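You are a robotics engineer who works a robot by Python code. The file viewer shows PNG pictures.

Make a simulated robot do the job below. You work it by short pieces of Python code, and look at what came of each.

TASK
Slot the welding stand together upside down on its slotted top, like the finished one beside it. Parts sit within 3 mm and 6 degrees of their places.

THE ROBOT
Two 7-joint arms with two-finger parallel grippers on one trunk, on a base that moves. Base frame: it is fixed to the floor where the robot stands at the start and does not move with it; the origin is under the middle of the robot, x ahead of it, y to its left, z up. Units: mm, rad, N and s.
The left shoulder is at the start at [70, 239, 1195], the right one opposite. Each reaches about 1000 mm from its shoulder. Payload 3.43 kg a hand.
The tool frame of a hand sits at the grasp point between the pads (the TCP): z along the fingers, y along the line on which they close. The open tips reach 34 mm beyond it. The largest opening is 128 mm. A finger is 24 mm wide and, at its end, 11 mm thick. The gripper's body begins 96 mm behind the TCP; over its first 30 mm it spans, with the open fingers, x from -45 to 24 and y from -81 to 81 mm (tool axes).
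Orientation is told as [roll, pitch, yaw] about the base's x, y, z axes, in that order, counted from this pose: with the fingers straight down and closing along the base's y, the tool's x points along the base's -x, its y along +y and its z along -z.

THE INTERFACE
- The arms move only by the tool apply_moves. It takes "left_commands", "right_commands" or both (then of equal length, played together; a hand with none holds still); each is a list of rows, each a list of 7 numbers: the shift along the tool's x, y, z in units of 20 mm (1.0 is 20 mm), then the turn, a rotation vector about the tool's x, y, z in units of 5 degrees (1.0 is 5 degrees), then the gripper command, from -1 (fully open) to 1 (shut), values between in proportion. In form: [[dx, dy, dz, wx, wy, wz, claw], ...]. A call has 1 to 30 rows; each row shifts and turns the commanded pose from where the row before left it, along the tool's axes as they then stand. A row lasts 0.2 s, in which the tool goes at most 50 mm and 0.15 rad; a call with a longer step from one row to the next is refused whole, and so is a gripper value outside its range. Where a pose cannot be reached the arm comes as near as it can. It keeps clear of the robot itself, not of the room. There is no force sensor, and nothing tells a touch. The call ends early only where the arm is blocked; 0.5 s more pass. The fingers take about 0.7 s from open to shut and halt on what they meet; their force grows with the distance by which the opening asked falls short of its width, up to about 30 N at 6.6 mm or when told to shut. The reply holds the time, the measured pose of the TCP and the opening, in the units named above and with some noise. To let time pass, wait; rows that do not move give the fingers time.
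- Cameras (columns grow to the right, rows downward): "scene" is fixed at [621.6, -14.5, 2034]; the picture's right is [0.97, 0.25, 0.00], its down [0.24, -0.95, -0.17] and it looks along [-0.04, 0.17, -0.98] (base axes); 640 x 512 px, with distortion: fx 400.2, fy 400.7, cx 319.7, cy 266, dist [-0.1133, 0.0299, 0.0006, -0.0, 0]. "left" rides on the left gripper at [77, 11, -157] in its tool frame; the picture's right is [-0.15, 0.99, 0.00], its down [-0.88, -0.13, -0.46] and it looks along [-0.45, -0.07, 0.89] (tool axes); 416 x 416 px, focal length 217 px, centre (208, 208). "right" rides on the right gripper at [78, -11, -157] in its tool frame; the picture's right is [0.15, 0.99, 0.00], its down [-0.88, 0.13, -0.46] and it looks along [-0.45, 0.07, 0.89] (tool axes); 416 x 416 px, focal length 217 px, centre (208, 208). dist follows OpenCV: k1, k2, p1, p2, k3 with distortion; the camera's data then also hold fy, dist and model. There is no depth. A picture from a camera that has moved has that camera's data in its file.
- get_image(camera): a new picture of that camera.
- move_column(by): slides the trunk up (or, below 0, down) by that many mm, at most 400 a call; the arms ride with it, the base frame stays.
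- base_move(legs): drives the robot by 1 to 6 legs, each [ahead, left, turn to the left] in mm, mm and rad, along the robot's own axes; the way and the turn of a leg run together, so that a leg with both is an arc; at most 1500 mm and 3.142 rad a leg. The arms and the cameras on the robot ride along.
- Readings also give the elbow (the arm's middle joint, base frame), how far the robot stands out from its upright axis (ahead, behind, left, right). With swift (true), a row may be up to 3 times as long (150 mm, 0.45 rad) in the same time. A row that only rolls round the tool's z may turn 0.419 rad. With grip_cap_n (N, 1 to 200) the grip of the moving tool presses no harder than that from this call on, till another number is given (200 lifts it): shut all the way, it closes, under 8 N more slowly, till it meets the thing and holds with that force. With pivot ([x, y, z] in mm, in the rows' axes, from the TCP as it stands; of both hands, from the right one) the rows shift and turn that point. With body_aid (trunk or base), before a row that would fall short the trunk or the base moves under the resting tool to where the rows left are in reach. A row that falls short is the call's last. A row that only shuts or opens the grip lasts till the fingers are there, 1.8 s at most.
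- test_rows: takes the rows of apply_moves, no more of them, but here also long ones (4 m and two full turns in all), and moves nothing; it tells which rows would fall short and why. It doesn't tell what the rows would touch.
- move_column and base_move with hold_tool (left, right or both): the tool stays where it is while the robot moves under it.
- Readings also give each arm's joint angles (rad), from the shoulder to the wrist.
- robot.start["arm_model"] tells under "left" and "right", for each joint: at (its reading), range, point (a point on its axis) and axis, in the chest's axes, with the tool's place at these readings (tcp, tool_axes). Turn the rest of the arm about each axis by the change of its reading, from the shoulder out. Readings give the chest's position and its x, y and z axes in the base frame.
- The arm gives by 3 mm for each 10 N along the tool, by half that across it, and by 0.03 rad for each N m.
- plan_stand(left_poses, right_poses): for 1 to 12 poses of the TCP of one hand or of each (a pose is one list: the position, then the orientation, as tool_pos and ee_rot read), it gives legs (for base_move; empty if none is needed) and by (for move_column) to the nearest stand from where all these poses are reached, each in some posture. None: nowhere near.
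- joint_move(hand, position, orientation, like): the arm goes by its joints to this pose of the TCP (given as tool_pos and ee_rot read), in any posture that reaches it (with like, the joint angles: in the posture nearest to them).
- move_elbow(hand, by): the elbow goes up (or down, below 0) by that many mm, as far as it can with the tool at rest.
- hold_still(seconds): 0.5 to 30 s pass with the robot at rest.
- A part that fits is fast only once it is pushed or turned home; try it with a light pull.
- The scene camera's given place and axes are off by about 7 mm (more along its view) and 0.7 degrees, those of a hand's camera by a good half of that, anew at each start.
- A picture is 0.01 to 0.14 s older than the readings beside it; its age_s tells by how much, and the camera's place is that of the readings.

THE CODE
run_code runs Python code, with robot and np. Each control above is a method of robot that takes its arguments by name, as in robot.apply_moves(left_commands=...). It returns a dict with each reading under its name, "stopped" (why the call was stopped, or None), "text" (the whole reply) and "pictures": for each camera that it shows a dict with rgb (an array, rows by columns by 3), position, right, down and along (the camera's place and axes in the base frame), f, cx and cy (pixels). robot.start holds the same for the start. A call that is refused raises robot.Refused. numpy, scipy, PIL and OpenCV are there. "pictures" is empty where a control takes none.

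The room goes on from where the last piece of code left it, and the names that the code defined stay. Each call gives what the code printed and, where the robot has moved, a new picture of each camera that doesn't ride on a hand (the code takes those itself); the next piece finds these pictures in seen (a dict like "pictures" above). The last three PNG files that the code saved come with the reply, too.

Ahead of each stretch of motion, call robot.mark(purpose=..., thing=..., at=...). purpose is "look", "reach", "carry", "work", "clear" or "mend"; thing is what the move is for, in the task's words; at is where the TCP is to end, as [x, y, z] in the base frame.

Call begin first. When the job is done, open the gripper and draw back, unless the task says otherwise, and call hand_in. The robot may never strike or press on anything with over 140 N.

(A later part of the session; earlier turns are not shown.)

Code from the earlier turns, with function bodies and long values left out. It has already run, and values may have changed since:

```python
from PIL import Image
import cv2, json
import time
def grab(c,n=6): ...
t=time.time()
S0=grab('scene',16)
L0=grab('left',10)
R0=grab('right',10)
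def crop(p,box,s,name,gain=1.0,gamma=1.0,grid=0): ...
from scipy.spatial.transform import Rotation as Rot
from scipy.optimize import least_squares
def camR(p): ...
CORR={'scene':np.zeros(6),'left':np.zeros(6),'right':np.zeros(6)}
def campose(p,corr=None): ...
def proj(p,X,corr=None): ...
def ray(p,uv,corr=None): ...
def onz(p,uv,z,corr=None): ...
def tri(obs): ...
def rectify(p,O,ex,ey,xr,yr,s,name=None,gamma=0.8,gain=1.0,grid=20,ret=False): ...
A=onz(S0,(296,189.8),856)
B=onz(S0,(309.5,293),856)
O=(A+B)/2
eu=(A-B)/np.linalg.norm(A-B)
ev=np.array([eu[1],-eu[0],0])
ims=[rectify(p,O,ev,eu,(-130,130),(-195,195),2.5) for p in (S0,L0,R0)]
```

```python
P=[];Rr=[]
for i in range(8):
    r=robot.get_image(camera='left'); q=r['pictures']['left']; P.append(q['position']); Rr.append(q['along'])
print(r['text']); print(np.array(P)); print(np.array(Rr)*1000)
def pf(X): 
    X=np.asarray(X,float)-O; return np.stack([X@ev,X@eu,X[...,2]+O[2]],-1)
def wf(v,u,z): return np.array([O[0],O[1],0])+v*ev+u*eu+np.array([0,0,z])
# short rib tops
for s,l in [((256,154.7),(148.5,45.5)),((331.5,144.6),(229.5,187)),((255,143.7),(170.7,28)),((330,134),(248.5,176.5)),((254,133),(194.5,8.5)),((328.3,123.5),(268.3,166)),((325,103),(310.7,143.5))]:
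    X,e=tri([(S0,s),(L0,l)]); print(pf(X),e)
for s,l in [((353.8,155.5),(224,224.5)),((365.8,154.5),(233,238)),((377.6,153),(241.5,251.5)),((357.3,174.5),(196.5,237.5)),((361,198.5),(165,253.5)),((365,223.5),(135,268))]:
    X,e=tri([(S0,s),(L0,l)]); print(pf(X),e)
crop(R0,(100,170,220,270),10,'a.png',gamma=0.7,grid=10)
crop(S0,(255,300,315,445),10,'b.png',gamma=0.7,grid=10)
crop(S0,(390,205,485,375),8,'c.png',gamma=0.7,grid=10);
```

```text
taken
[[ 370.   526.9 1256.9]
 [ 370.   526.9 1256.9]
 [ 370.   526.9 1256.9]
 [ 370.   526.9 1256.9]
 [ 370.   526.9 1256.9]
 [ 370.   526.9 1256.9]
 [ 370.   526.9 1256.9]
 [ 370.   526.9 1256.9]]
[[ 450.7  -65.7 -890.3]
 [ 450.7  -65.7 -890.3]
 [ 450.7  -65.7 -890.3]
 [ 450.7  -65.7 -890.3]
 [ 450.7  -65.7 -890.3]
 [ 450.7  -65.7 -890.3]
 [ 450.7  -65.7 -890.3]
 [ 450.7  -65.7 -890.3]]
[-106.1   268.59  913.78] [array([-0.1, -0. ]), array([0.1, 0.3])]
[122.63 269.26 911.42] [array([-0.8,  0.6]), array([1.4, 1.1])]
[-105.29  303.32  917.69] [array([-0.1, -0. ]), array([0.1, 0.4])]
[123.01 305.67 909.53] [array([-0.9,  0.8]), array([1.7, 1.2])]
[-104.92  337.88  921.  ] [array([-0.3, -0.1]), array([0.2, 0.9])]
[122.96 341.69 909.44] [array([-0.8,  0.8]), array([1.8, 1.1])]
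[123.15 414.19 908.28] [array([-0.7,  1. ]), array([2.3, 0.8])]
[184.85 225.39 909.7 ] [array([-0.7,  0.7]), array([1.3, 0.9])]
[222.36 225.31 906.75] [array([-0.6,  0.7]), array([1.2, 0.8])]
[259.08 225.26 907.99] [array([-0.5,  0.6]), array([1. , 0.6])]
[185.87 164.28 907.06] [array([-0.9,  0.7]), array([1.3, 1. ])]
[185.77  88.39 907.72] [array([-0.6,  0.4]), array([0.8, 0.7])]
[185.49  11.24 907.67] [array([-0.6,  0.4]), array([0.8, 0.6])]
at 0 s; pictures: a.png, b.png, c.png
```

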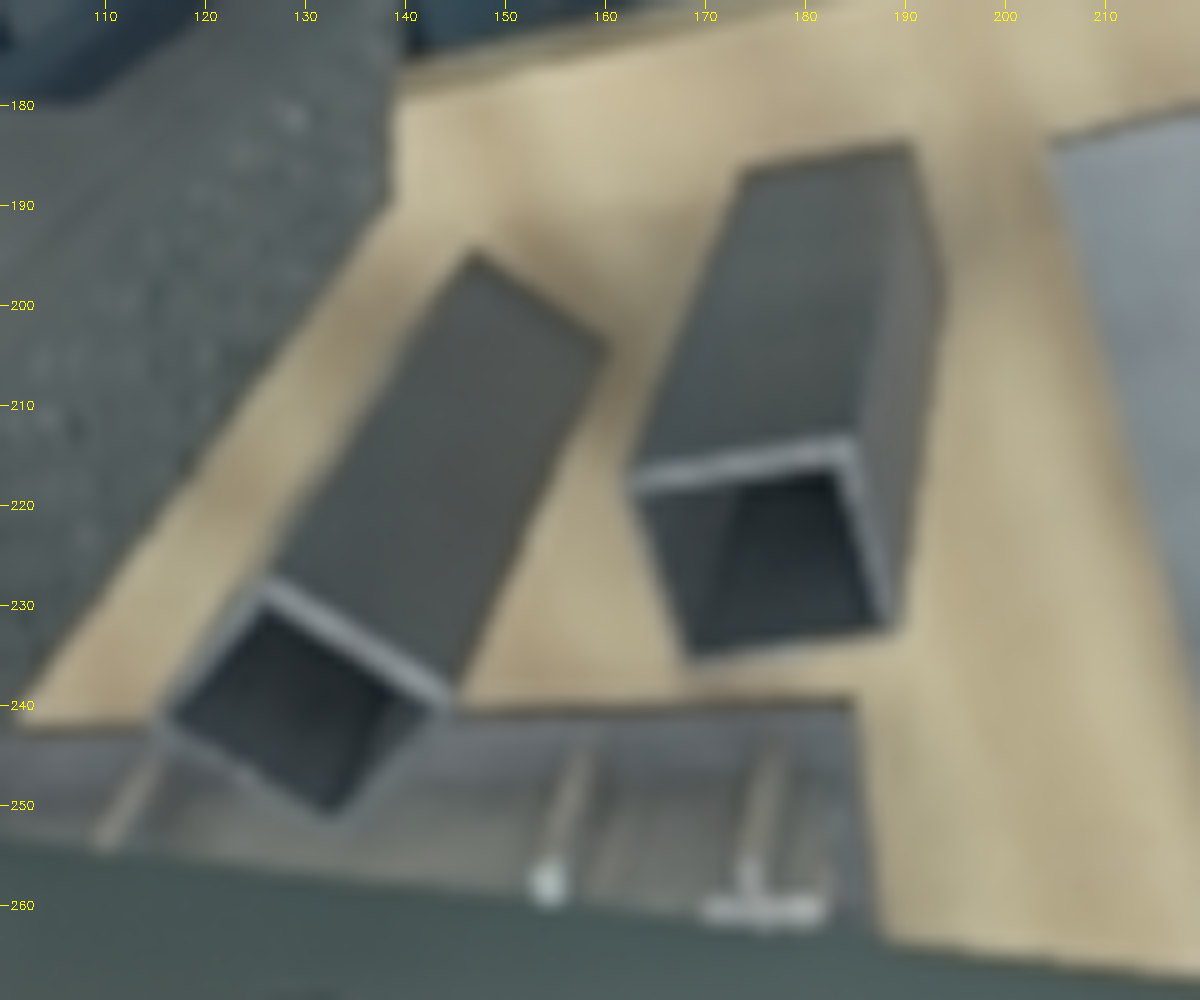

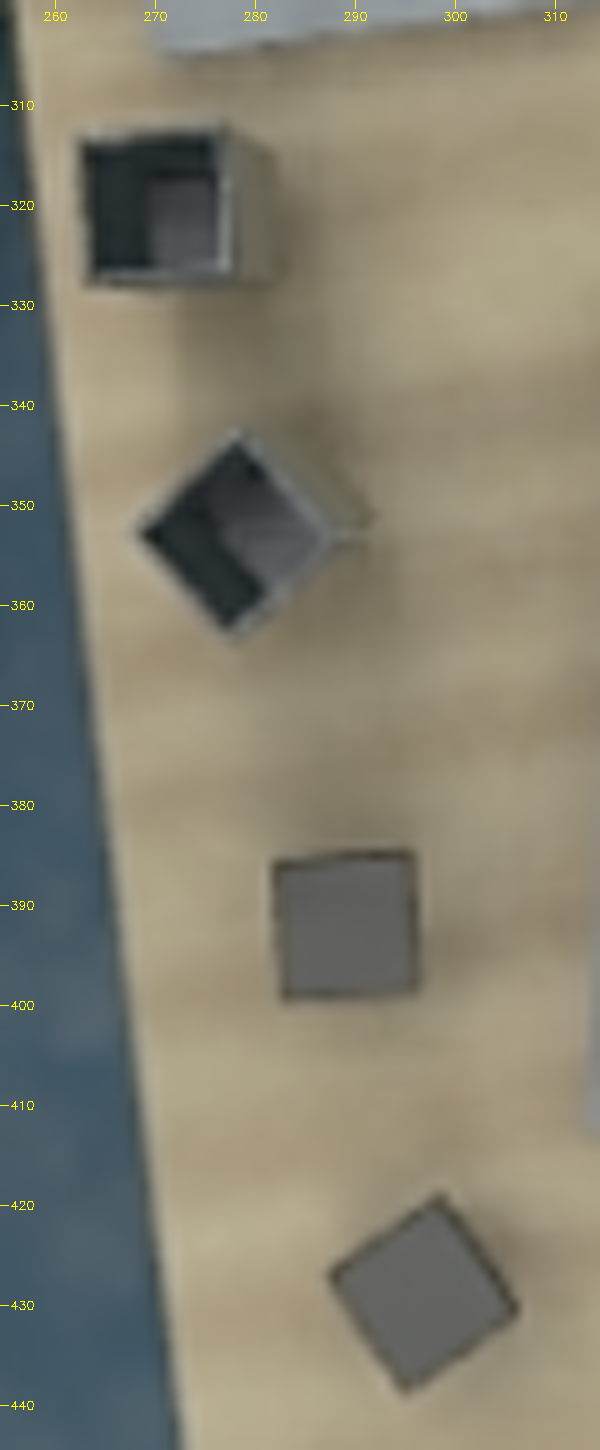

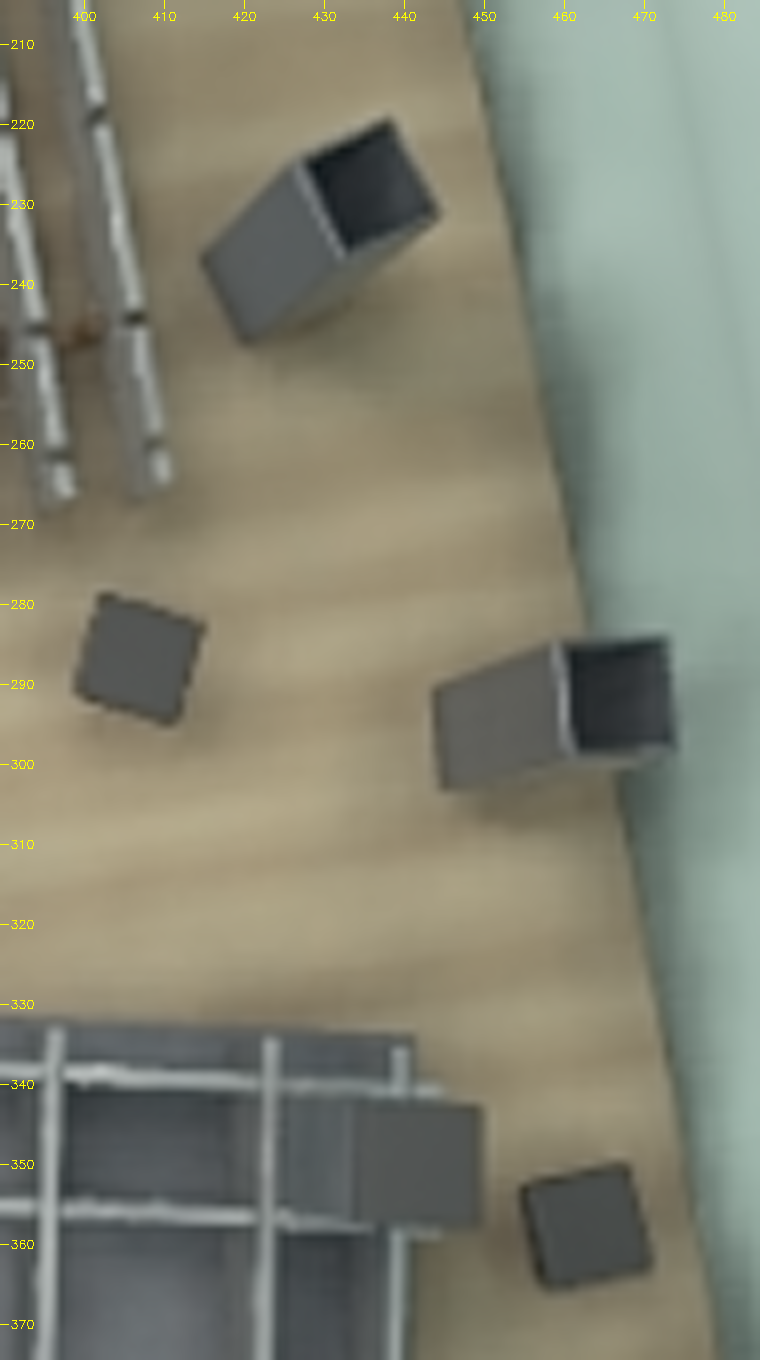

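```python
from scipy.special import ndtr
# plate model: dims
DIM=dict(u1=38.2,u2=114.5,u3=161.0,v1=54.0,v2=100.8,ta=77.5,tb=138.0,tc=27.0,td=77.5)
def slots(D):
    S=[]
    for s in(-1,1):
        S.append((0,s*D['u3'],20,0))
        for t in(-1,1):
            S.append((t*D['tc'],s*D['u2'],8,0)); S.append((t*D['td'],s*D['u1'],10,0))
            S.append((s*D['v2'],t*D['ta'],15,1)); S.append((s*D['v1'],t*D['tb'],10,1))
        S.append((s*D['v1'],0,10,1))
    return S
PL=np.array([O[0],O[1],856.,np.arctan2(ev[1],ev[0])])
def W(v,u,h=0,pl=None):
    pl=PL if pl is None else pl
    c,s=np.cos(pl[3]),np.sin(pl[3]); v,u,h=np.broadcast_arrays(np.asarray(v,float),u,h)
    return np.stack([pl[0]+c*v-s*u,pl[1]+s*v+c*u,pl[2]+h],-1)
def Pf(X,pl=None):
    pl=PL if pl is None else pl
    c,s=np.cos(pl[3]),np.sin(pl[3]); X=np.asarray(X,float)-pl[:3]
    return np.stack([c*X[...,0]+s*X[...,1],-s*X[...,0]+c*X[...,1],X[...,2]],-1)
def quadcov(Q,xy,sg):
    c=Q.mean(0); d=[]
    for i in range(4):
        e=Q[(i+1)%4]-Q[i]; n=np.array([-e[1],e[0]])/(np.linalg.norm(e)+1e-9)
        if n@(c-Q[i])<0: n=-n
        d.append(ndtr((xy-Q[i])@n/sg))
    return (d[0]+d[2]-1)*(d[1]+d[3]-1)
def rq(p,v0,v1,u0,u1,h=0): return proj(p,W([v0,v1,v1,v0],[u0,u0,u1,u1],h))
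def fitslot(p,sl,hw=3.0,th=6.0,sg=0.9,free=False,m=4):
    v,u,hl,k=sl; a,b=(hw,hl) if k else (hl,hw)
    Q=rq(p,v-a,v+a,u-b,u+b)
    if Q.min()<3 or Q[:,0].max()>p['rgb'].shape[1]-4 or Q[:,1].max()>p['rgb'].shape[0]-4: return None
    x0,y0=np.maximum(np.floor(Q.min(0)-m-1).astype(int),0); x1,y1=np.ceil(Q.max(0)+m+1).astype(int)
    x1=min(x1,p['rgb'].shape[1]-1); y1=min(y1,p['rgb'].shape[0]-1)
    X,Y=np.meshgrid(np.arange(x0,x1+1),np.arange(y0,y1+1)); xy=np.c_[X.ravel(),Y.ravel()].astype(float)
    keep=np.array([cv2.pointPolygonTest(Q.astype(np.float32),(float(x),float(y)),True)>-m for x,y in xy]); xy=xy[keep]
    I=p['rgb'][xy[:,1].astype(int),xy[:,0].astype(int)]
    C=Pf(campose(p)[0]); c0=Q.mean(0)
    def res(x):
        hw_,hl_,sg_=(x[2],x[3],x[4]) if free else (hw,hl,sg)
        a,b=(hw_,hl_) if k else (hl_,hw_)
        Qt=rq(p,v-a,v+a,u-b,u+b)+x[:2]
        dv=(C[0]-v)*th/(C[2]+th); du=(C[1]-u)*th/(C[2]+th)
        lo=[max(v-a,v-a+dv),max(u-b,u-b+du)]; hi=[min(v+a,v+a+dv),min(u+b,u+b+du)]
        B=[np.ones(len(xy)),(xy[:,0]-c0[0])/10,(xy[:,1]-c0[1])/10,quadcov(Qt,xy,sg_)]
        if hi[0]-lo[0]>.3 and hi[1]-lo[1]>.3: B.append(quadcov(rq(p,lo[0],hi[0],lo[1],hi[1])+x[:2],xy,sg_))
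        B=np.array(B).T; co=np.linalg.lstsq(B,I,rcond=None)[0]
        res.co=co
        return (B@co-I).ravel()
    # coarse start: darkest shift
    g=I.mean(1); best=None
    for dx in np.arange(-3,3.1,1):
        for dy in np.arange(-3,3.1,1):
            cv_=quadcov(Q+[dx,dy],xy,sg); sc=((g-g.mean())*cv_).sum()
            if best is None or sc<best[0]: best=(sc,dx,dy)
    x=list(best[1:])+([hw,hl,sg] if free else [])
    r=least_squares(res,x,diff_step=None,x_scale=1.0,max_nfev=30); res(r.x)
    return proj(p,W(v,u))+r.x[:2],r.x,np.sqrt(np.mean(r.fun**2)),res.co
for p in (L0,R0):
  for i,sl in enumerate(slots(DIM)):
    o=fitslot(p,sl,free=True,m=5)
    if o: print(p['cam'],i,sl,o[0],o[1],round(o[2],2),o[3][0].round(),o[3][3].round())
```

```text
left 0 (0, -161.0, 20, 0) [ 25.27 225.57] [-0.73 -0.34  2.24 19.88  0.5 ] 2.47 [82. 90. 94.] [-53. -55. -56.]
left 1 (-27.0, -114.5, 8, 0) [ 29.57 206.49] [-0.7  -0.19  1.99  7.98  0.55] 1.97 [ 88.  96. 100.] [-67. -71. -73.]
left 2 (-77.5, -38.2, 10, 0) [ 34.46 168.12] [-1.08 -0.02  2.16  9.98  0.5 ] 2.67 [ 96. 106. 110.] [-68. -71. -73.]
left 3 (-100.8, -77.5, 15, 1) [ 11.26 167.82] [-0.14 -0.13  2.52 14.78  0.62] 2.83 [ 86.  96. 100.] [-64. -72. -79.]
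left 4 (-54.0, -138.0, 10, 1) [ 11.22 201.53] [-0.39 -0.13  2.04  9.17  0.77] 1.96 [ 87.  96. 100.] [-87. -93. -96.]
left 5 (27.0, -114.5, 8, 0) [ 49.95 225.56] [-0.85 -0.32  2.09  7.95  0.58] 1.79 [81. 90. 95.] [-58. -62. -64.]
left 6 (77.5, -38.2, 10, 0) [106.71 222.64] [ 13.21  -5.3  -41.48  16.73   0.52] 5.84 [84. 91. 92.] [-10. -12. -13.]
left 7 (-100.8, 77.5, 15, 1) [ 68.1  124.63] [-2.04  0.47  2.49 14.92  0.62] 3.75 [106. 114. 119.] [ -85.  -93. -101.]
left 8 (-54.0, 138.0, 10, 1) [112.77 129.9 ] [-2.23 -0.34  2.57  9.87  0.65] 2.23 [115. 122. 127.] [-101. -108. -115.]
left 9 (-54.0, 0, 10, 1) [ 58.09 168.41] [-1.24 -0.28  2.35 10.07  0.59] 2.72 [101. 110. 115.] [-83. -89. -94.]
left 10 (0, 161.0, 20, 0) [142.01 149.88] [-2.44 -0.56  2.29 20.44  0.55] 5.06 [116. 124. 129.] [-77. -84. -91.]
left 11 (-27.0, 114.5, 8, 0) [112.75 150.04] [-2.3  -0.44  2.21  7.95  0.54] 3.33 [120. 128. 132.] [-87. -93. -97.]
left 12 (-77.5, 38.2, 10, 0) [ 62.42 147.56] [-1.81  0.01  1.69 10.04  0.55] 3.95 [103. 111. 115.] [-76. -83. -90.]
left 13 (100.8, -77.5, 15, 1) [ 93.   241.82] [ 5.11 -1.07  2.76  8.7   0.43] 2.99 [75. 79. 79.] [-4. -4. -4.]
left 14 (54.0, -138.0, 10, 1) [ 51.97 239.11] [-0.98 -0.13  2.01  8.64  0.77] 1.97 [76. 86. 89.] [-78. -83. -86.]
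left 15 (27.0, 114.5, 8, 0) [131.54 174.6 ] [-2.32 -0.34  0.    7.67  0.82] 2.61 [105. 115. 118.] [-224409. -254841. -279892.]
left 16 (77.5, 38.2, 10, 0) [125.13 216.45] [ 4.55  4.03  2.2  16.87  0.5 ] 5.5 [71. 77. 76.] [6. 6. 6.]
left 17 (100.8, 77.5, 15, 1) [141.74 210.03] [-0.64 -2.55  9.02 14.98  0.65] 6.43 [72. 80. 81.] [-6. -6. -7.]
left 18 (54.0, 138.0, 10, 1) [149.83 179.93] [-2.31 -0.68  2.65  9.88  0.67] 2.72 [ 93. 102. 106.] [-66. -76. -86.]
left 19 (54.0, 0, 10, 1) [ 97.46 211.46] [-1.64 -0.5   2.34  9.55  0.6 ] 4.05 [ 90.  98. 101.] [-66. -72. -77.]
right 0 (0, -161.0, 20, 0) [224.82 228.44] [-0.05 -1.2   2.71 20.13  0.61] 2.4 [ 90. 102. 105.] [-44. -51. -55.]
right 1 (-27.0, -114.5, 8, 0) [242.11 214.84] [ 0.01 -1.37  2.49  8.22  0.76] 1.74 [ 93. 103. 107.] [-52. -57. -60.]
right 2 (-77.5, -38.2, 10, 0) [272.85 187.96] [ 0.13 -1.61  2.39  9.79  0.59] 7.62 [ 96. 107. 111.] [-49. -57. -62.]
right 3 (-100.8, -77.5, 15, 1) [254.27 182.82] [ 0.88 -0.99  1.4  16.22  0.84] 3.16 [102. 113. 117.] [-30. -25. -19.]
right 4 (-54.0, -138.0, 10, 1) [230.19 206.91] [ 0.19 -1.4   2.75 10.57  0.62] 2.22 [ 99. 110. 114.] [-46. -51. -55.]
right 5 (27.0, -114.5, 8, 0) [245.86 233.79] [ 0.13 -1.15  1.61  7.79  1.04] 1.8 [ 84.  95. 100.] [-120. -136. -140.]
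right 6 (77.5, -38.2, 10, 0) [279.35 244.19] [ 0.3  -1.12  2.31  9.82  0.68] 1.75 [81. 92. 96.] [-53. -58. -60.]
right 7 (-100.8, 77.5, 15, 1) [327.3  165.53] [ 0.06 -1.91  2.54 16.14  0.63] 3.76 [ 99. 110. 114.] [-48. -55. -61.]
right 8 (-54.0, 138.0, 10, 1) [357.32 179.75] [ 1.27 -1.85  2.55 10.    0.77] 1.71 [ 88.  98. 103.] [-49. -54. -58.]
right 9 (-54.0, 0, 10, 1) [286.05 199.18] [-5.03  3.82  4.48  8.71  0.  ] 4.22 [75. 85. 86.] [-3. -3. -2.]
right 10 (0, 161.0, 20, 0) [366.51 199.68] [ 1.4  -1.67  2.25 20.48  0.64] 3.37 [ 84.  96. 100.] [-51. -55. -57.]
right 11 (-27.0, 114.5, 8, 0) [345.08 193.45] [ 0.93 -1.67  1.75  7.61  0.79] 1.75 [ 89. 100. 104.] [-86. -92. -95.]
right 12 (-77.5, 38.2, 10, 0) [308.98 180.07] [ 0.64 -1.79  2.29 10.02  0.71] 1.53 [ 93. 104. 108.] [-63. -70. -74.]
right 13 (100.8, -77.5, 15, 1) [264.99 253.83] [ 0.51 -1.51  2.75 15.94  1.28] 8.01 [87. 95. 96.] [-136. -124. -101.]
right 14 (54.0, -138.0, 10, 1) [238.15 244.49] [ 0.   -0.99  2.44 10.01  0.87] 1.86 [82. 95. 99.] [-60. -63. -64.]
right 15 (27.0, 114.5, 8, 0) [344.06 214.49] [ 0.92 -1.27  2.19  7.78  0.74] 1.4 [81. 93. 97.] [-59. -65. -67.]
right 16 (77.5, 38.2, 10, 0) [312.27 242.49] [ 2.07  3.06  2.67 14.6   0.87] 3.37 [51. 61. 62.] [-18. -17. -18.]
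right 17 (100.8, 77.5, 15, 1) [326.23 248.41] [-0.31  4.55  8.01  8.37  0.8 ] 6.29 [67. 77. 77.] [-17. -15. -15.]
right 18 (54.0, 138.0, 10, 1) [354.16 222.22] [ 1.18 -1.17  2.96  9.96  0.69] 2.15 [75. 87. 91.] [-34. -37. -38.]
right 19 (54.0, 0, 10, 1) [283.06 217.57] [-10.89 -17.18 108.34   7.    17.06] 5.46 [279. 301. 330.] [-64.  -4.  97.]
at 0 s; pictures: none, as the robot has not moved
```

```python
OBS=[]  # (picture, slot index, uv, sigma)
def addobs(p,skip=(),only=None,sg=0.65,m=4,verbose=False,sig=0.15):
    out=[]
    for i,sl in enumerate(slots(DIM)):
        if i in skip or (only is not None and i not in only): continue
        o=fitslot(p,sl,hw=2.5,th=4.5,sg=sg,m=m)
        if o is None: continue
        if verbose: print(i,sl,o[1],round(o[2],2),o[3][3].round())
        out.append((p,i,o[0],sig))
    return out
OBS+=addobs(S0,m=3,sig=0.12); OBS+=addobs(L0,skip=(6,13,16,17),m=3); OBS+=addobs(R0,skip=(9,16,17,19),m=3)
DK=list(DIM)
EXTRA=[]
PN={}  # per picture pose noise
def BA(OBS,pos_sig=0.25,rot_sig=0.001,verbose=True,fixdim=False):
    global PL
    pics=[]
    for o in OBS:
        if o[0]['cam']!='scene' and not any(o[0] is q for q in pics): pics.append(o[0])
    grp={}
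    for o in OBS: grp.setdefault(id(o[0]),[]).append(o)
    D0=np.array([DIM[k] for k in DK])
    x0=np.r_[PL,D0,CORR['scene'],CORR['left'],CORR['right'],np.zeros(6*len(pics))]
    def un(x): return x[:4],dict(zip(DK,x[4:13])),dict(scene=x[13:19],left=x[19:25],right=x[25:31])
    def res(x,det=False):
        pl,D,C=un(x); S=np.array(slots(D)); r=[]; dd=[]
        for g in grp.values():
            p=g[0][0]; c=C[p['cam']].copy()
            for j,q in enumerate(pics):
                if q is p: c=c+x[31+6*j:37+6*j]
            idx=[o[1] for o in g]; e=proj(p,W(S[idx,0],S[idx,1],0,pl),c)-np.array([o[2] for o in g])
            r.append((e/np.array([o[3] for o in g])[:,None]).ravel()); dd.append((p['cam'],idx,e))
        if det: return dd
        r=np.concatenate(r); r=np.sign(r)*np.sqrt(2*4*(np.sqrt(1+r**2/4)-1))
        pr=[C['scene']/[4,4,7,.007,.007,.007],C['left']/[2.5,2.5,3,.004,.004,.004],C['right']/[2.5,2.5,3,.004,.004,.004],(x[31:].reshape(-1,6)/([pos_sig]*3+[rot_sig]*3)).ravel(),(x[4:13]-D0)/(0.01 if fixdim else 3)]
        for f in EXTRA: pr.append(f(pl,D,C))
        return np.concatenate([r]+pr)
    r=least_squares(res,x0,x_scale='jac')
    pl,D,C=un(r.x); PL=pl.copy(); DIM.update(D); CORR.update({k:v.copy() for k,v in C.items()})
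    sd=np.sqrt(np.diag(np.linalg.inv(r.jac.T@r.jac)))
    if verbose:
        print('PL',PL[:3],np.degrees(PL[3]).round(3),'sd',sd[:3],np.degrees(sd[3]).round(3)); print({k:round(v,2) for k,v in DIM.items()})
        for k,i in (('scene',13),('left',19),('right',25)): print(k,C[k][:3],C[k][3:]*1000,'sd',sd[i:i+3],sd[i+3:i+6]*1000)
        for c,idx,e in res(r.x,True): print(c,len(idx),'rms',np.sqrt((e**2).mean()).round(2),'max',np.abs(e).max().round(2),idx[np.abs(e).max(1).argmax()])
        print('pose noise',r.x[31:].reshape(-1,6)*[1,1,1,1e3,1e3,1e3])
    return r
BA(OBS);
```

```text
PL [495.46 247.59 857.2 ] 22.163 sd [2.08 1.82 3.19] 0.149
{'u1': np.float64(37.99), 'u2': np.float64(113.92), 'u3': np.float64(160.47), 'v1': np.float64(53.85), 'v2': np.float64(100.07), 'ta': np.float64(76.15), 'tb': np.float64(137.52), 'tc': np.float64(27.14), 'td': np.float64(77.33)}
scene [0.06 2.23 4.82] [ 1.34 -5.38 -3.  ] sd [3.37 3.42 4.29] [3.02 2.99 2.72]
left [ 1.63  0.67 -3.51] [ 7.09 -3.88  0.4 ] sd [2.18 1.96 2.16] [2.1  2.39 2.55]
right [-0.96 -0.85  2.15] [ 0.38 -0.68 -1.18] sd [2.04 1.98 2.15] [2.43 2.22 2.42]
scene 20 rms 0.19 max 0.53 16
left 16 rms 0.35 max 0.98 12
right 16 rms 0.33 max 1.63 5
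pose noise [[ 0.02  0.01 -0.02  0.44 -0.24  0.02]
 [-0.01 -0.01  0.01  0.02 -0.04 -0.07]]
at 0 s; pictures: none, as the robot has not moved
```

```python
print('short')
for s,l in [((256,154.7),(148.5,45.5)),((331.5,144.6),(229.5,187)),((255,143.7),(170.7,28)),((330,134),(248.5,176.5)),((254,133),(194.5,8.5)),((328.3,123.5),(268.3,166)),((325,103),(310.7,143.5))]:
    X,e=tri([(S0,s),(L0,l)]); print(Pf(X),e)
print('long')
for s,l in [((353.8,155.5),(224,224.5)),((365.8,154.5),(233,238)),((377.6,153),(241.5,251.5)),((357.3,174.5),(196.5,237.5)),((361,198.5),(165,253.5)),((365,223.5),(135,268))]:
    X,e=tri([(S0,s),(L0,l)]); print(Pf(X),e)
print('leg')
for s,l in [((262,312.7),(185,213)),((262.5,328.5),(162,217)),((277.5,312),(189.5,232.5)),((278,327.8),(168,236.5))]:
    X,e=tri([(S0,s),(R0,l)]); print(Pf(X),e)
print(Pf(onz(R0,[(173.5,186),(190.7,183.7),(147,194),(160.5,204)],PL[2]-5)))
def ax(): return np.array([np.cos(PL[3]),np.sin(PL[3]),0]),np.array([-np.sin(PL[3]),np.cos(PL[3]),0]),np.array([0,0,1.])
ev,eu,ez=ax()
ims=[rectify(L0,W(v,0),eu,ez,(-140,260),(-20,70),3.5,gamma=0.7) for v in (186,222.5,259)]
ims+=[rectify(R0,W(v,0),eu,ez,(-140,260),(-20,70),3.5,gamma=0.7) for v in (186,)]
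Image.fromarray(np.vstack(ims)).save('a.png')
ims=[rectify(L0,W(0,u),ev,ez,(-130,150),(-20,70),4,gamma=0.6) for u in (451,415)]
ims+=[rectify(S0,W(0,u),ev,ez,(-130,150),(-20,70),4,gamma=0.6) for u in (269,)]
Image.fromarray(np.vstack(ims)).save('b.png')
ims=[rectify(p,W(0,0,52),ev,eu,(-140,330),(-150,490),1.8) for p in (S0,L0)]
Image.fromarray(np.hstack(ims)).save('c.png')
```

```text
short
[-105.77  271.4    50.14] [array([0.2, 0. ]), array([-0.2, -0.7])]
[124.49 270.28  54.78] [array([ 0., -0.]), array([-0., -0.])]
[-105.21  307.24   52.14] [array([0.2, 0. ]), array([-0.2, -0.6])]
[124.84 306.61  53.33] [array([-0.1,  0.1]), array([0.1, 0.1])]
[-105.22  343.38   52.96] [array([0., 0.]), array([-0. , -0.2])]
[124.68 342.37  54.01] [array([-0.,  0.]), array([0.1, 0. ])]
[124.25 413.27  56.03] [array([-0.,  0.]), array([0.1, 0. ])]
long
[186.02 226.18  53.98] [array([-0.,  0.]), array([0., 0.])]
[223.05 225.98  51.51] [array([ 0., -0.]), array([-0.1, -0. ])]
[259.29 225.82  53.07] [array([ 0.1, -0.1]), array([-0.2, -0.1])]
[187.03 165.2   50.91] [array([-0.1,  0.1]), array([0.2, 0.1])]
[186.82  89.38  51.38] [array([ 0.1, -0.1]), array([-0.1, -0.1])]
[186.34  12.31  51.34] [array([ 0., -0.]), array([-0., -0.])]
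leg
[-127.63 -209.48  128.75] [array([ 0. , -0.1]), array([-0.2, -0. ])]
[-130.2  -249.18  129.05] [array([ 0.3, -0.5]), array([-0.9, -0.2])]
[ -87.69 -213.11  126.04] [array([-0.,  0.]), array([0., 0.])]
[ -90.28 -252.5   127.57] [array([ 0.2, -0.6]), array([-0.9, -0.2])]
[[-131.06 -247.5    -5.  ]
 [-127.3  -209.54   -5.  ]
 [-126.87 -310.63   -5.  ]
 [ -96.27 -289.7    -5.  ]]
at 0 s; pictures: a.png, b.png, c.png
```

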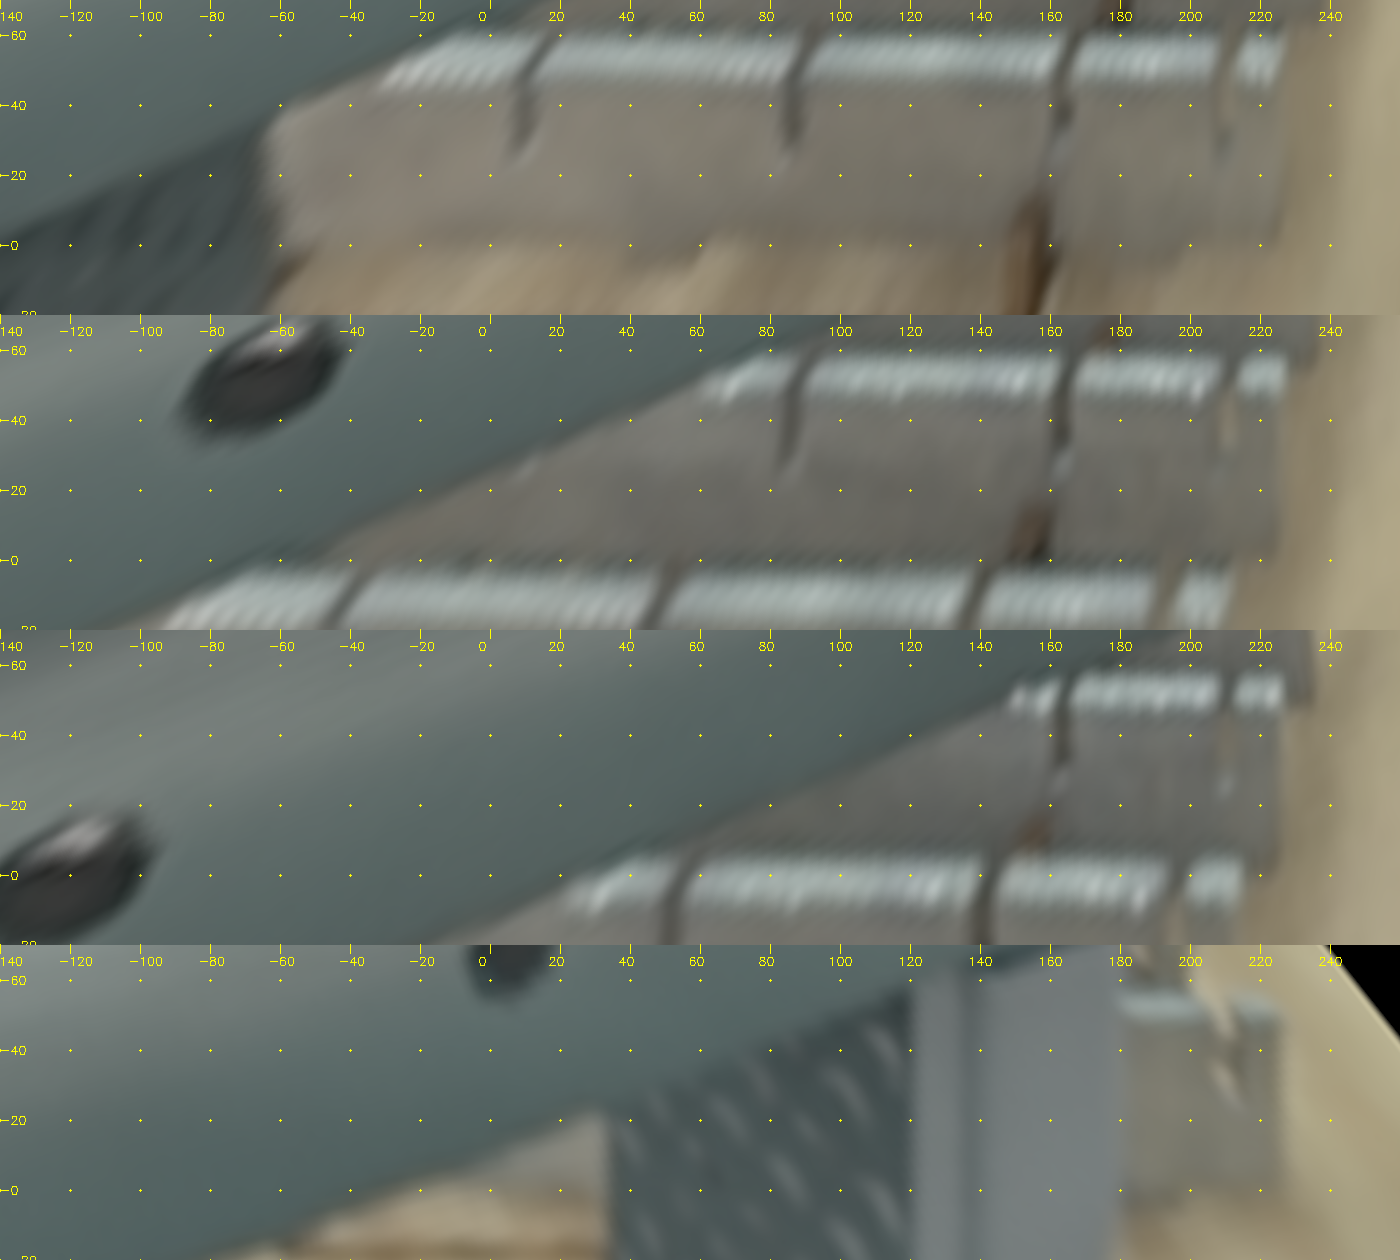

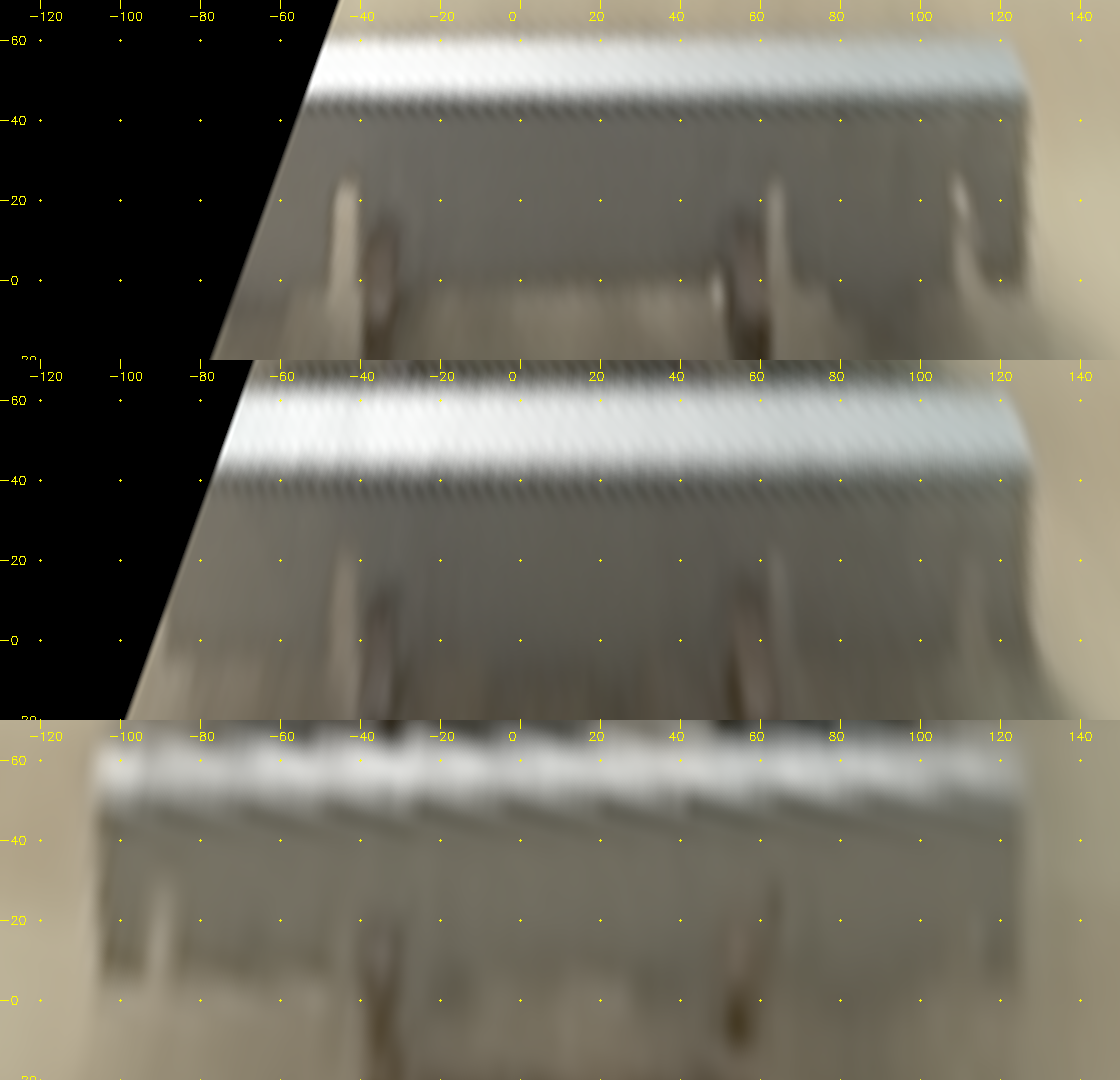

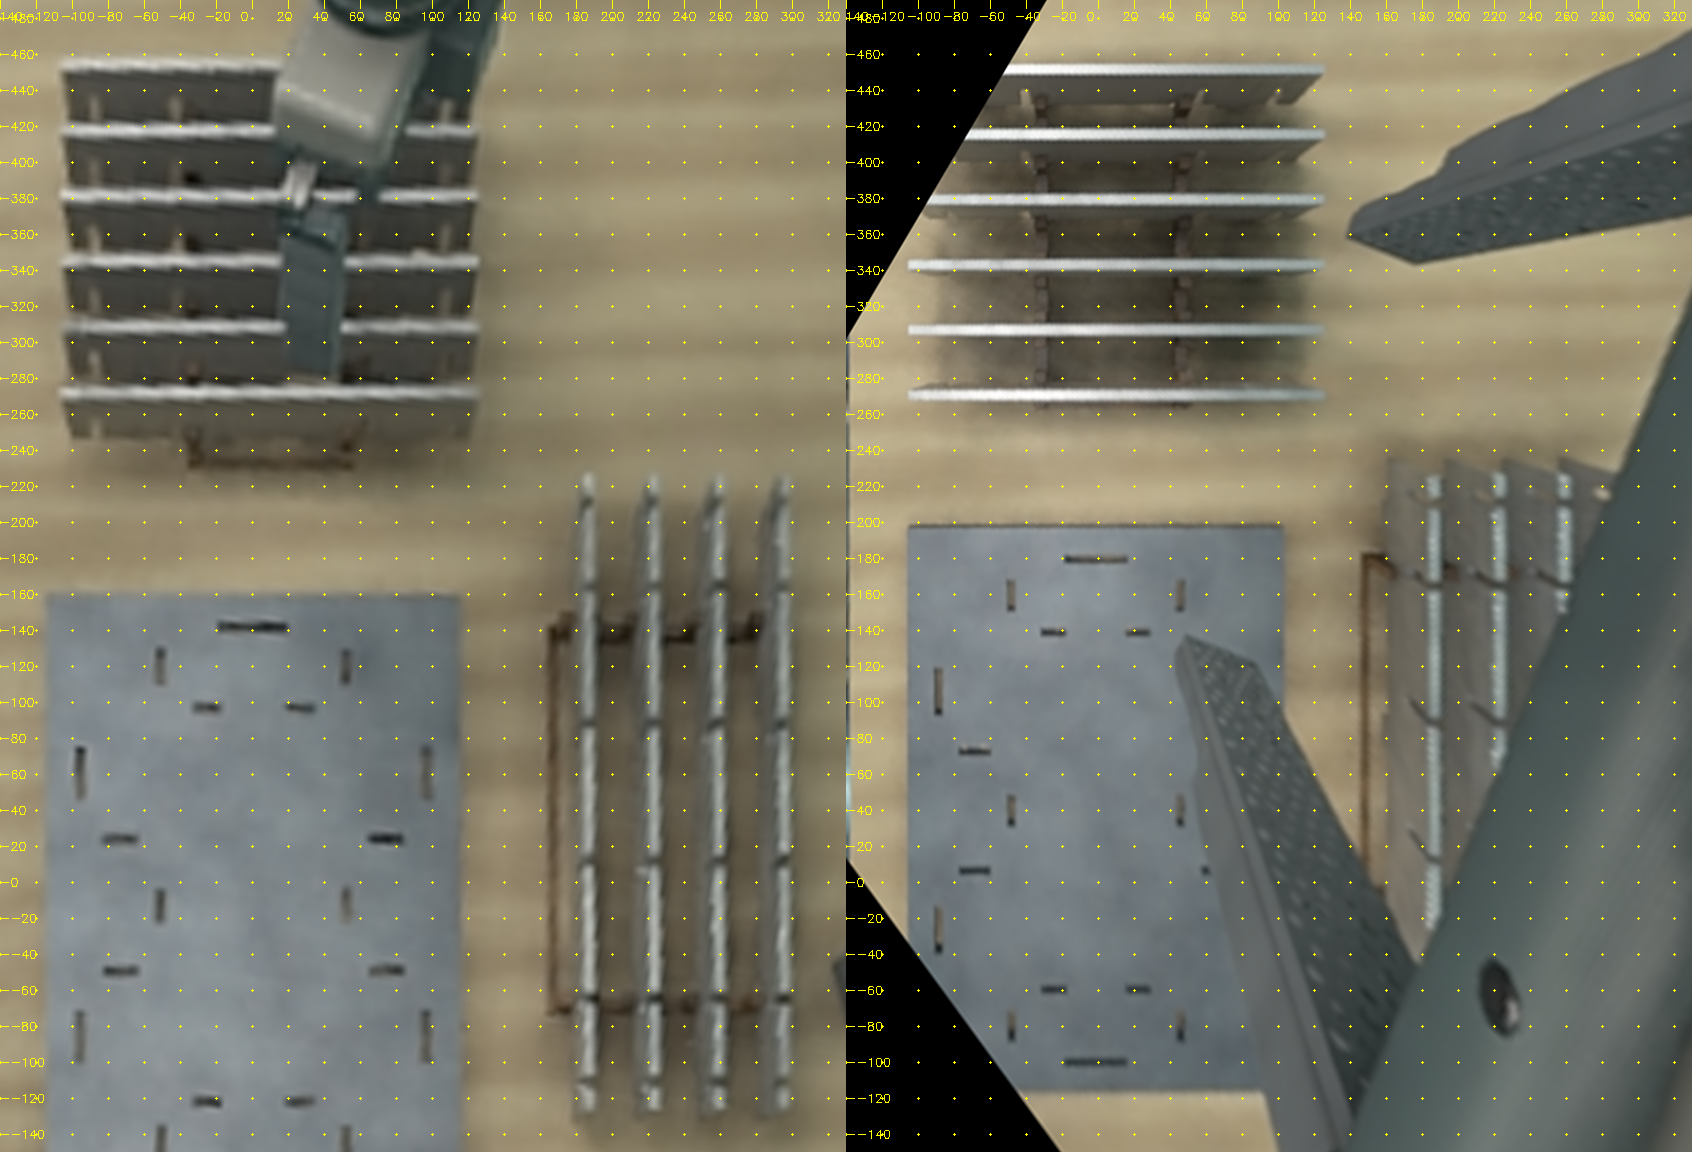

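```python
from scipy.spatial.transform import Slerp
RZ0=np.diag([-1.,1,-1])
def Rm(rpy): return Rot.from_euler('xyz',rpy).as_matrix()@RZ0
def rpy(R): return Rot.from_matrix(R@RZ0).as_euler('xyz')
def Ryaw(a_deg): return Rm([0,0,PL[3]+np.radians(a_deg)])
def gv(w): return float(np.clip(1-w/64,-1,1))
CMD={h:[np.array(robot.start[h+'_tool_pos'],float),Rm(robot.start[h+'_ee_rot']),-1.0] for h in('left','right')}
LAST=dict(robot.start); LOG=[]
def meas(h,r=None):
    r=LAST if r is None else r
    return np.array(r[h+'_tool_pos'],float),Rm(r[h+'_ee_rot'])
def path(h,wps,vmax=36,wmax=0.13,acc=12,blend=35,gspan=(0,1),vend=None,start=None):
    """wps: list of (pos,R or None); returns list of poses at rows. corners are rounded."""
    p0,R0_=(CMD[h][0],CMD[h][1]) if start is None else start
    P=[p0]+[np.asarray(w[0],float) for w in wps]; Rs=[R0_]
    for w in wps: Rs.append(Rs[-1] if w[1] is None else w[1])
    L=[]
    for i in range(len(P)-1):
        a=Rot.from_matrix(Rs[i].T@Rs[i+1]).magnitude(); L.append(max(np.linalg.norm(P[i+1]-P[i]),a*vmax/wmax,1e-6))
    S=np.r_[0,np.cumsum(L)]; sl=Slerp(S,Rot.from_matrix(np.array(Rs))); P=np.array(P)
    def lin(s): return np.array([np.interp(s,S,P[:,k]) for k in range(3)])
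    def at(s):
        for i in range(1,len(S)-1):
            b=min(blend,L[i-1]/2,L[i]/2)
            if abs(s-S[i])<b:
                t=(s-S[i]+b)/(2*b); pa,pb=lin(S[i]-b),lin(S[i]+b)
                ra,rb,rc=sl([S[i]-b,S[i],S[i]+b]); r1=ra*Rot.from_rotvec(t*(ra.inv()*rb).as_rotvec()); r2=rb*Rot.from_rotvec(t*(rb.inv()*rc).as_rotvec())
                return (1-t)**2*pa+2*t*(1-t)*P[i]+t*t*pb,(r1*Rot.from_rotvec(t*(r1.inv()*r2).as_rotvec())).as_matrix()
        return lin(s),sl(min(max(s,0),S[-1])).as_matrix()
    T=S[-1]; n=1
    while True:
        k=np.arange(n); v=np.minimum(np.minimum(acc*(k+.7),(vend or acc)*(n-k-.3)),vmax)
        if v.sum()>=T: break
        n+=1
    s=np.cumsum(v)*T/v.sum()
    return [at(x) for x in s]
def torows(h,poses,g,start=None):
    p,R=(CMD[h][0],CMD[h][1]) if start is None else start; rows=[]
    gs=np.broadcast_to(g,(len(poses),))
    for (q,Q),gg in zip(poses,gs):
        rows.append([*(R.T@(q-p)/20),*(np.degrees(Rot.from_matrix(R.T@Q).as_rotvec())/5),float(gg)]); p,R=q,Q
    return [[float(x) for x in r] for r in rows]
def show(h,r=None):
    r=LAST if r is None else r
    p,R=meas(h,r); e=rpy(R); c=CMD[h]
    print(f"{h} t={r['time_s']} vuh={Pf(p)} rp={e[:2]*1000} yaw={np.degrees(e[2]-PL[3]):.2f} w={r[h+'_width']} | meas-cmd {Pf(p)-Pf(c[0])} rot(mrad) {np.array(ax())@Rot.from_matrix(R@c[1].T).as_rotvec()*1000} stop={r['stopped']}")
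def play(h,poses,g=None,quiet=False,**kw):
    global LAST
    g=CMD[h][2] if g is None else g
    gs=np.broadcast_to(g,(len(poses),))
    for i in range(0,len(poses),30):
        ps=poses[i:i+30]; rows=torows(h,ps,gs[i:i+30])
        r=robot.apply_moves(**{h+'_commands':rows},**kw); LAST=r; LOG.append({k:v for k,v in r.items() if k!='pictures'})
        CMD[h]=[ps[-1][0].copy(),ps[-1][1].copy(),float(gs[i:i+30][-1])]
        if r['stopped']: print(r['text']); show(h); raise RuntimeError('stopped')
    if not quiet: show(h)
    return r
def go(h,wps,w=None,gspan=(0,.7),quiet=False,**kw):
    ps=path(h,wps,**kw); g0=CMD[h][2]
    if w is None: g=g0
    else:
        t=np.clip(((np.arange(len(ps))+1)/len(ps)-gspan[0])/(gspan[1]-gspan[0]),0,1); g=g0+(gv(w)-g0)*t
    return play(h,ps,g,quiet=quiet)
def test(h,wps,start=None):
    p,R=(CMD[h][0],CMD[h][1]) if start is None else start
    ps=[]
    for w in wps: R=R if w[1] is None else w[1]; ps.append((np.asarray(w[0],float),R))
    r=robot.test_rows(**{h+'_commands':torows(h,ps,CMD[h][2])}); print(r['text']); return r
def mark(purpose,thing,at): robot.mark(purpose=purpose,thing=thing,at=[float(round(x,1)) for x in at])
print(Pf(CMD['left'][0]),Pf(CMD['right'][0]))
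RL=Ryaw(-90)
test('left',[(W(186.5,50,110),RL),(W(186.5,50,48),RL),(W(186.5,50,130),RL),(W(-100,0,130),RL),(W(-100,0,46),RL),(W(-100,0,130),RL),(W(294.5,50,130),RL),(W(294.5,50,48),RL),(W(294.5,50,130),RL),(W(10,451,130),Ryaw(0)),(W(10,451,48),None),(W(10,451,130),None),(W(0,-160,130),None),(W(0,-160,46),None)]);
```

```text
[ 57.14 268.48 241.8 ] [-207.49 -151.62  281.6 ]
left hand would fall short: row 7, 8, 9, 13, 14 (row 7: joint 1, 2 at its end (1 is at the shoulder); short by 10.0 mm and 0.0 rad; another posture of the arm reaches the last pose; with body_aid the robot looks for a place from which the rows are in reach)
at 0 s; pictures: scene
```

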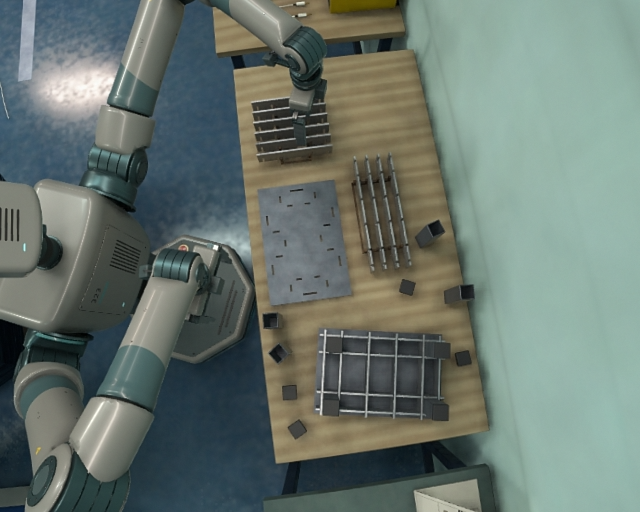

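```python
AM=robot.start['arm_model']
def fk(h,q):
    m=AM[h]; R=np.eye(3); t=np.zeros(3); pts=[]
    for i in range(7):
        a=np.array(m['axis'][i]); a=a/np.linalg.norm(a); p=np.array(m['point'][i]); pts.append(R@p+t)
        Q=Rot.from_rotvec(a*(q[i]-m['at'][i])).as_matrix(); t=R@(p-Q@p)+t; R=R@Q
    return R@np.array(m['tcp'])+t,R@np.array(m['tool_axes']).T,np.array(pts)
def ik(h,pos,R,q0,chest=(np.array([3.5,2.1,1194.5]),0.0),w=0.02):
    C=Rot.from_euler('z',chest[1]).as_matrix(); p=C.T@(np.asarray(pos)-chest[0]); Rt=C.T@R
    rg=np.array(AM[h]['range']); q0=np.clip(q0,rg[:,0]+1e-3,rg[:,1]-1e-3)
    def res(q):
        a,b,_=fk(h,q); return np.r_[(a-p),300*Rot.from_matrix(b@Rt.T).as_rotvec(),w*50*(q-q0)]
    r=least_squares(res,q0,bounds=(rg[:,0],rg[:,1]),max_nfev=60)
    return r.x,np.linalg.norm(r.fun[:6]),C@fk(h,r.x)[2][3]+chest[0]
rng=np.random.default_rng(0)
rg=np.array(AM['left']['range'])
for i in range(25):
    q,e,el=ik('left',W(186.5,50,110),RL,rng.uniform(rg[:,0],rg[:,1]))
    if e<2: print(q,round(e,1),el)
print(robot.plan_stand(left_poses=[[*W(v,u,h),*rpy(Ryaw(a))] for v,u,h,a in [(294.5,50,48,-90),(294.5,50,130,-90),(-100,0,46,-90),(10,451,48,0),(0,-160,46,0),(0,-160,130,0)]])['text'])
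```

```text
[ 2.14  0.66 -2.57  1.56 -1.04  1.03  2.48] 0.0 [ 378.19  487.14 1363.59]
[ 2.14 -0.16  2.57  1.56 -2.37 -0.86 -1.97] 0.0 [ 442.08  188.53 1404.62]
[ 1.87 -0.4   2.04  1.56 -1.87 -1.24 -2.24] 0.0 [ 462.44  100.42 1302.55]
[-1.15  2.35  0.9   1.56 -1.25  1.22  2.58] 0.0 [ 370.82  524.32 1308.86]
[ 1.11  0.75 -0.78  1.56 -1.94  2.01  2.56] 0.0 [ 376.24  514.   1071.47]
[ 1.11  0.75 -0.78  1.56  1.2  -2.01 -0.58] 0.0 [ 376.21  514.06 1071.56]
[ 1.11  0.75 -0.78  1.56  1.2  -2.01 -0.58] 0.0 [ 376.21  514.07 1071.56]
[-0.94  2.57  0.42  1.56 -0.89  0.93  2.4 ] 0.0 [ 383.45  460.83 1388.56]
[ 1.11  0.75 -0.78  1.56 -1.94  2.01  2.56] 0.0 [ 376.23  514.   1071.46]
[ 1.11  0.75 -0.78  1.56  1.2  -2.01 -0.58] 0.0 [ 376.2   514.07 1071.54]
[ 2.14  0.66 -2.57  1.56 -1.04  1.03  2.48] 0.0 [ 378.18  487.15 1363.6 ]
[ 1.22 -0.36  0.98  1.56  1.94  2.01  0.93] 0.0 [ 462.34  115.08 1071.53]
[ 1.3  -0.4   1.12  1.56  1.83  1.9   0.9 ] 0.0 [ 465.4    99.16 1101.93]
[-1.15  2.35  0.9   1.56  1.89 -1.22 -0.57] 0.0 [ 370.78  524.45 1308.64]
legs: [[75.0, 75.0, 0.0]]
by: 100.0
at 0 s; pictures: scene
```

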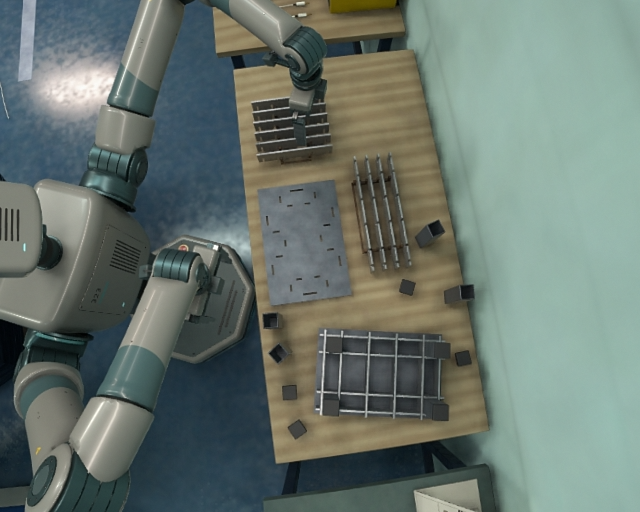

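```python
q0=np.array(LAST['left_joint angles'])
tgt=W(150,100,190); Rt=Ryaw(-80)
for j1 in (1.3,1.5,1.7,1.9):
    q,e,el=ik('left',tgt,Rt,np.array([j1,0.9,-1.0-(j1-1.2)*1.7,1.6,1.7,-1.5,-0.4]),w=0.05)
    print(q,round(e,1),el)
    pts=[]
    for t in np.linspace(0,1,9):
        a,b,_=fk('left',q0+(q-q0)*t); pts.append([*Pf(a+[3.5,2.1,1194.5]),np.degrees(np.arccos(-b[2,2]))])
    print(np.array(pts).T.round())
q=np.array([1.7,0.9,-1.8,1.6,1.7,-1.5,-0.4])
for v,u,h,a in [(186.5,50,48,-90),(294.5,50,48,-90),(294.5,50,130,-90),(-100,0,46,-90),(10,451,48,0),(0,-160,46,0),(0,-160,130,0)]:
    q_,e,el=ik('left',W(v,u,h),Ryaw(a),q); print((v,u,h,a),q_,round(e,1),el)
```

```text
[ 1.5   0.99 -1.23  1.71  1.57 -1.85 -0.3 ] 0.0 [ 329.45  581.72 1189.65]
code11:9: RuntimeWarning: invalid value encountered in arccos
  a,b,_=fk('left',q0+(q-q0)*t); pts.append([*Pf(a+[3.5,2.1,1194.5]),np.degrees(np.arccos(-b[2,2]))])
[[ 53.  52.  54.  61.  74.  92. 112. 132. 150.]
 [266. 305. 320. 312. 284. 242. 193. 144. 100.]
 [249. 229. 201. 170. 146. 134. 137. 156. 190.]
 [ nan   3.   7.  11.  13.  14.  12.   7.  nan]]
[ 1.68  1.02 -1.5   1.71  1.66 -1.73 -0.31] 0.0 [ 321.86  585.9  1227.76]
[[ 53.  51.  52.  59.  73.  91. 110. 130. 150.]
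 [266. 305. 318. 305. 272. 227. 178. 133. 100.]
 [249. 227. 195. 163. 139. 128. 133. 153. 190.]
 [ nan   4.   9.  13.  16.  16.  14.   9.  nan]]
[ 1.88  1.01 -1.78  1.71  1.74 -1.6  -0.33] 0.0 [ 315.75  584.37 1267.22]
[[ 53.  50.  50.  58.  71.  88. 107. 127. 150.]
 [266. 305. 314. 295. 255. 205. 156. 119. 100.]
 [249. 223. 188. 153. 128. 119. 127. 150. 190.]
 [ nan   5.  11.  16.  19.  19.  16.  10.  nan]]
[ 2.06  0.97 -2.05  1.71  1.83 -1.47 -0.35] 0.0 [ 311.34  576.66 1307.56]
[[ 53.  49.  48.  56.  69.  85. 102. 124. 150.]
 [266. 304. 307. 279. 231. 176. 129. 101. 100.]
 [249. 219. 178. 141. 117. 109. 119. 145. 190.]
 [ nan   6.  13.  19.  22.  23.  19.  11.  nan]]
(186.5, 50, 48, -90) [ 1.63  0.87 -1.81  1.55  1.61 -1.37 -0.51] 0.0 [ 371.24  545.52 1205.79]
(294.5, 50, 48, -90) [ 1.58  0.68 -1.78  1.02  1.69 -1.4  -0.85] 0.0 [ 424.3   482.45 1193.41]
(294.5, 50, 130, -90) [ 1.69  0.68 -1.76  1.03  1.71 -1.53 -0.85] 0.0 [ 420.79  484.49 1233.95]
(-100, 0, 46, -90) [ 1.57  0.86 -1.78  2.43  1.42 -1.43  0.4 ] 0.0 [ 374.21  542.72 1191.34]
(10, 451, 48, 0) [ 1.66  1.81 -1.79  1.89  1.51 -1.45  0.47] 0.0 [  -0.91  662.73 1182.76]
(0, -160, 46, 0) [ 1.69  0.48 -1.89  1.88  1.59 -1.28  1.77] 0.0 [ 462.38  410.42 1233.47]
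(0, -160, 130, 0) [ 1.82  0.5  -1.83  1.89  1.74 -1.37  1.74] 0.0 [ 451.93  415.45 1283.72]
at 0 s; pictures: none, as the robot has not moved
```

```python
tgt=W(150,100,205); Rt=Ryaw(-80)
q,e,el=ik('left',tgt,Rt,np.array([1.35,0.9,-1.05,1.6,1.7,-1.5,-0.4]),w=0.05); print(q,e,el)
mark('reach','long rib',W(186.5,50,48))
try:
    r=robot.joint_move(hand='left',position=[float(x) for x in tgt],orientation=[float(x) for x in rpy(Rt)],like=[float(x) for x in q])
    LAST=r; CMD['left']=[tgt,Rt,-1.0]; print(r['text']); show('left')
    L1=grab('left',6); crop(L1,(0,0,416,300),3,'a.png',grid=20)
except robot.Refused as ex: print('refused',ex)
```

```text
[ 1.5   0.98 -1.18  1.7   1.57 -1.9  -0.3 ] 0.010174402229092595 [ 333.24  578.82 1189.43]
time_s: 6.1
left_tool_pos: [595.5, 397.0, 1062.6]
left_ee_rot: [-0.002, -0.003, -1.01]
left_width: 128.1
left_joint angles: [1.531, 0.993, -1.215, 1.712, 1.595, -1.888, -0.29]
left_elbow: [329.6, 581.7, 1195.0]
right_tool_pos: [360.4, 28.7, 1138.7]
right_ee_rot: [-0.002, 0.001, 0.0]
right_width: 128.3
right_joint angles: [2.416, 0.18, -1.85, 2.14, -0.855, 1.114, -1.477]
right_elbow: [362.0, -283.4, 1509.0]
trunk travel left (down, up): [-675.0, 265.0]
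robot x, y, heading: [-1.7, -2.3, 0.002]
stands out: [672.0, 299.0, 665.0, 362.0]
chest position: [4.2, 1.7, 1192.4]
chest axes: [[1.0, 0.0, -0.0036], [0.0, 1.0, -0.0016], [0.0036, 0.0016, 1.0]]
left t=6.1 vuh=[149.01 100.63 205.4 ] rp=[-2. -3.] yaw=-80.03 w=128.1 | meas-cmd [-0.99  0.63  0.4 ] rot(mrad) [-3.3   1.45 -0.55] stop=None
at 6 s; pictures: scene, a.png
```

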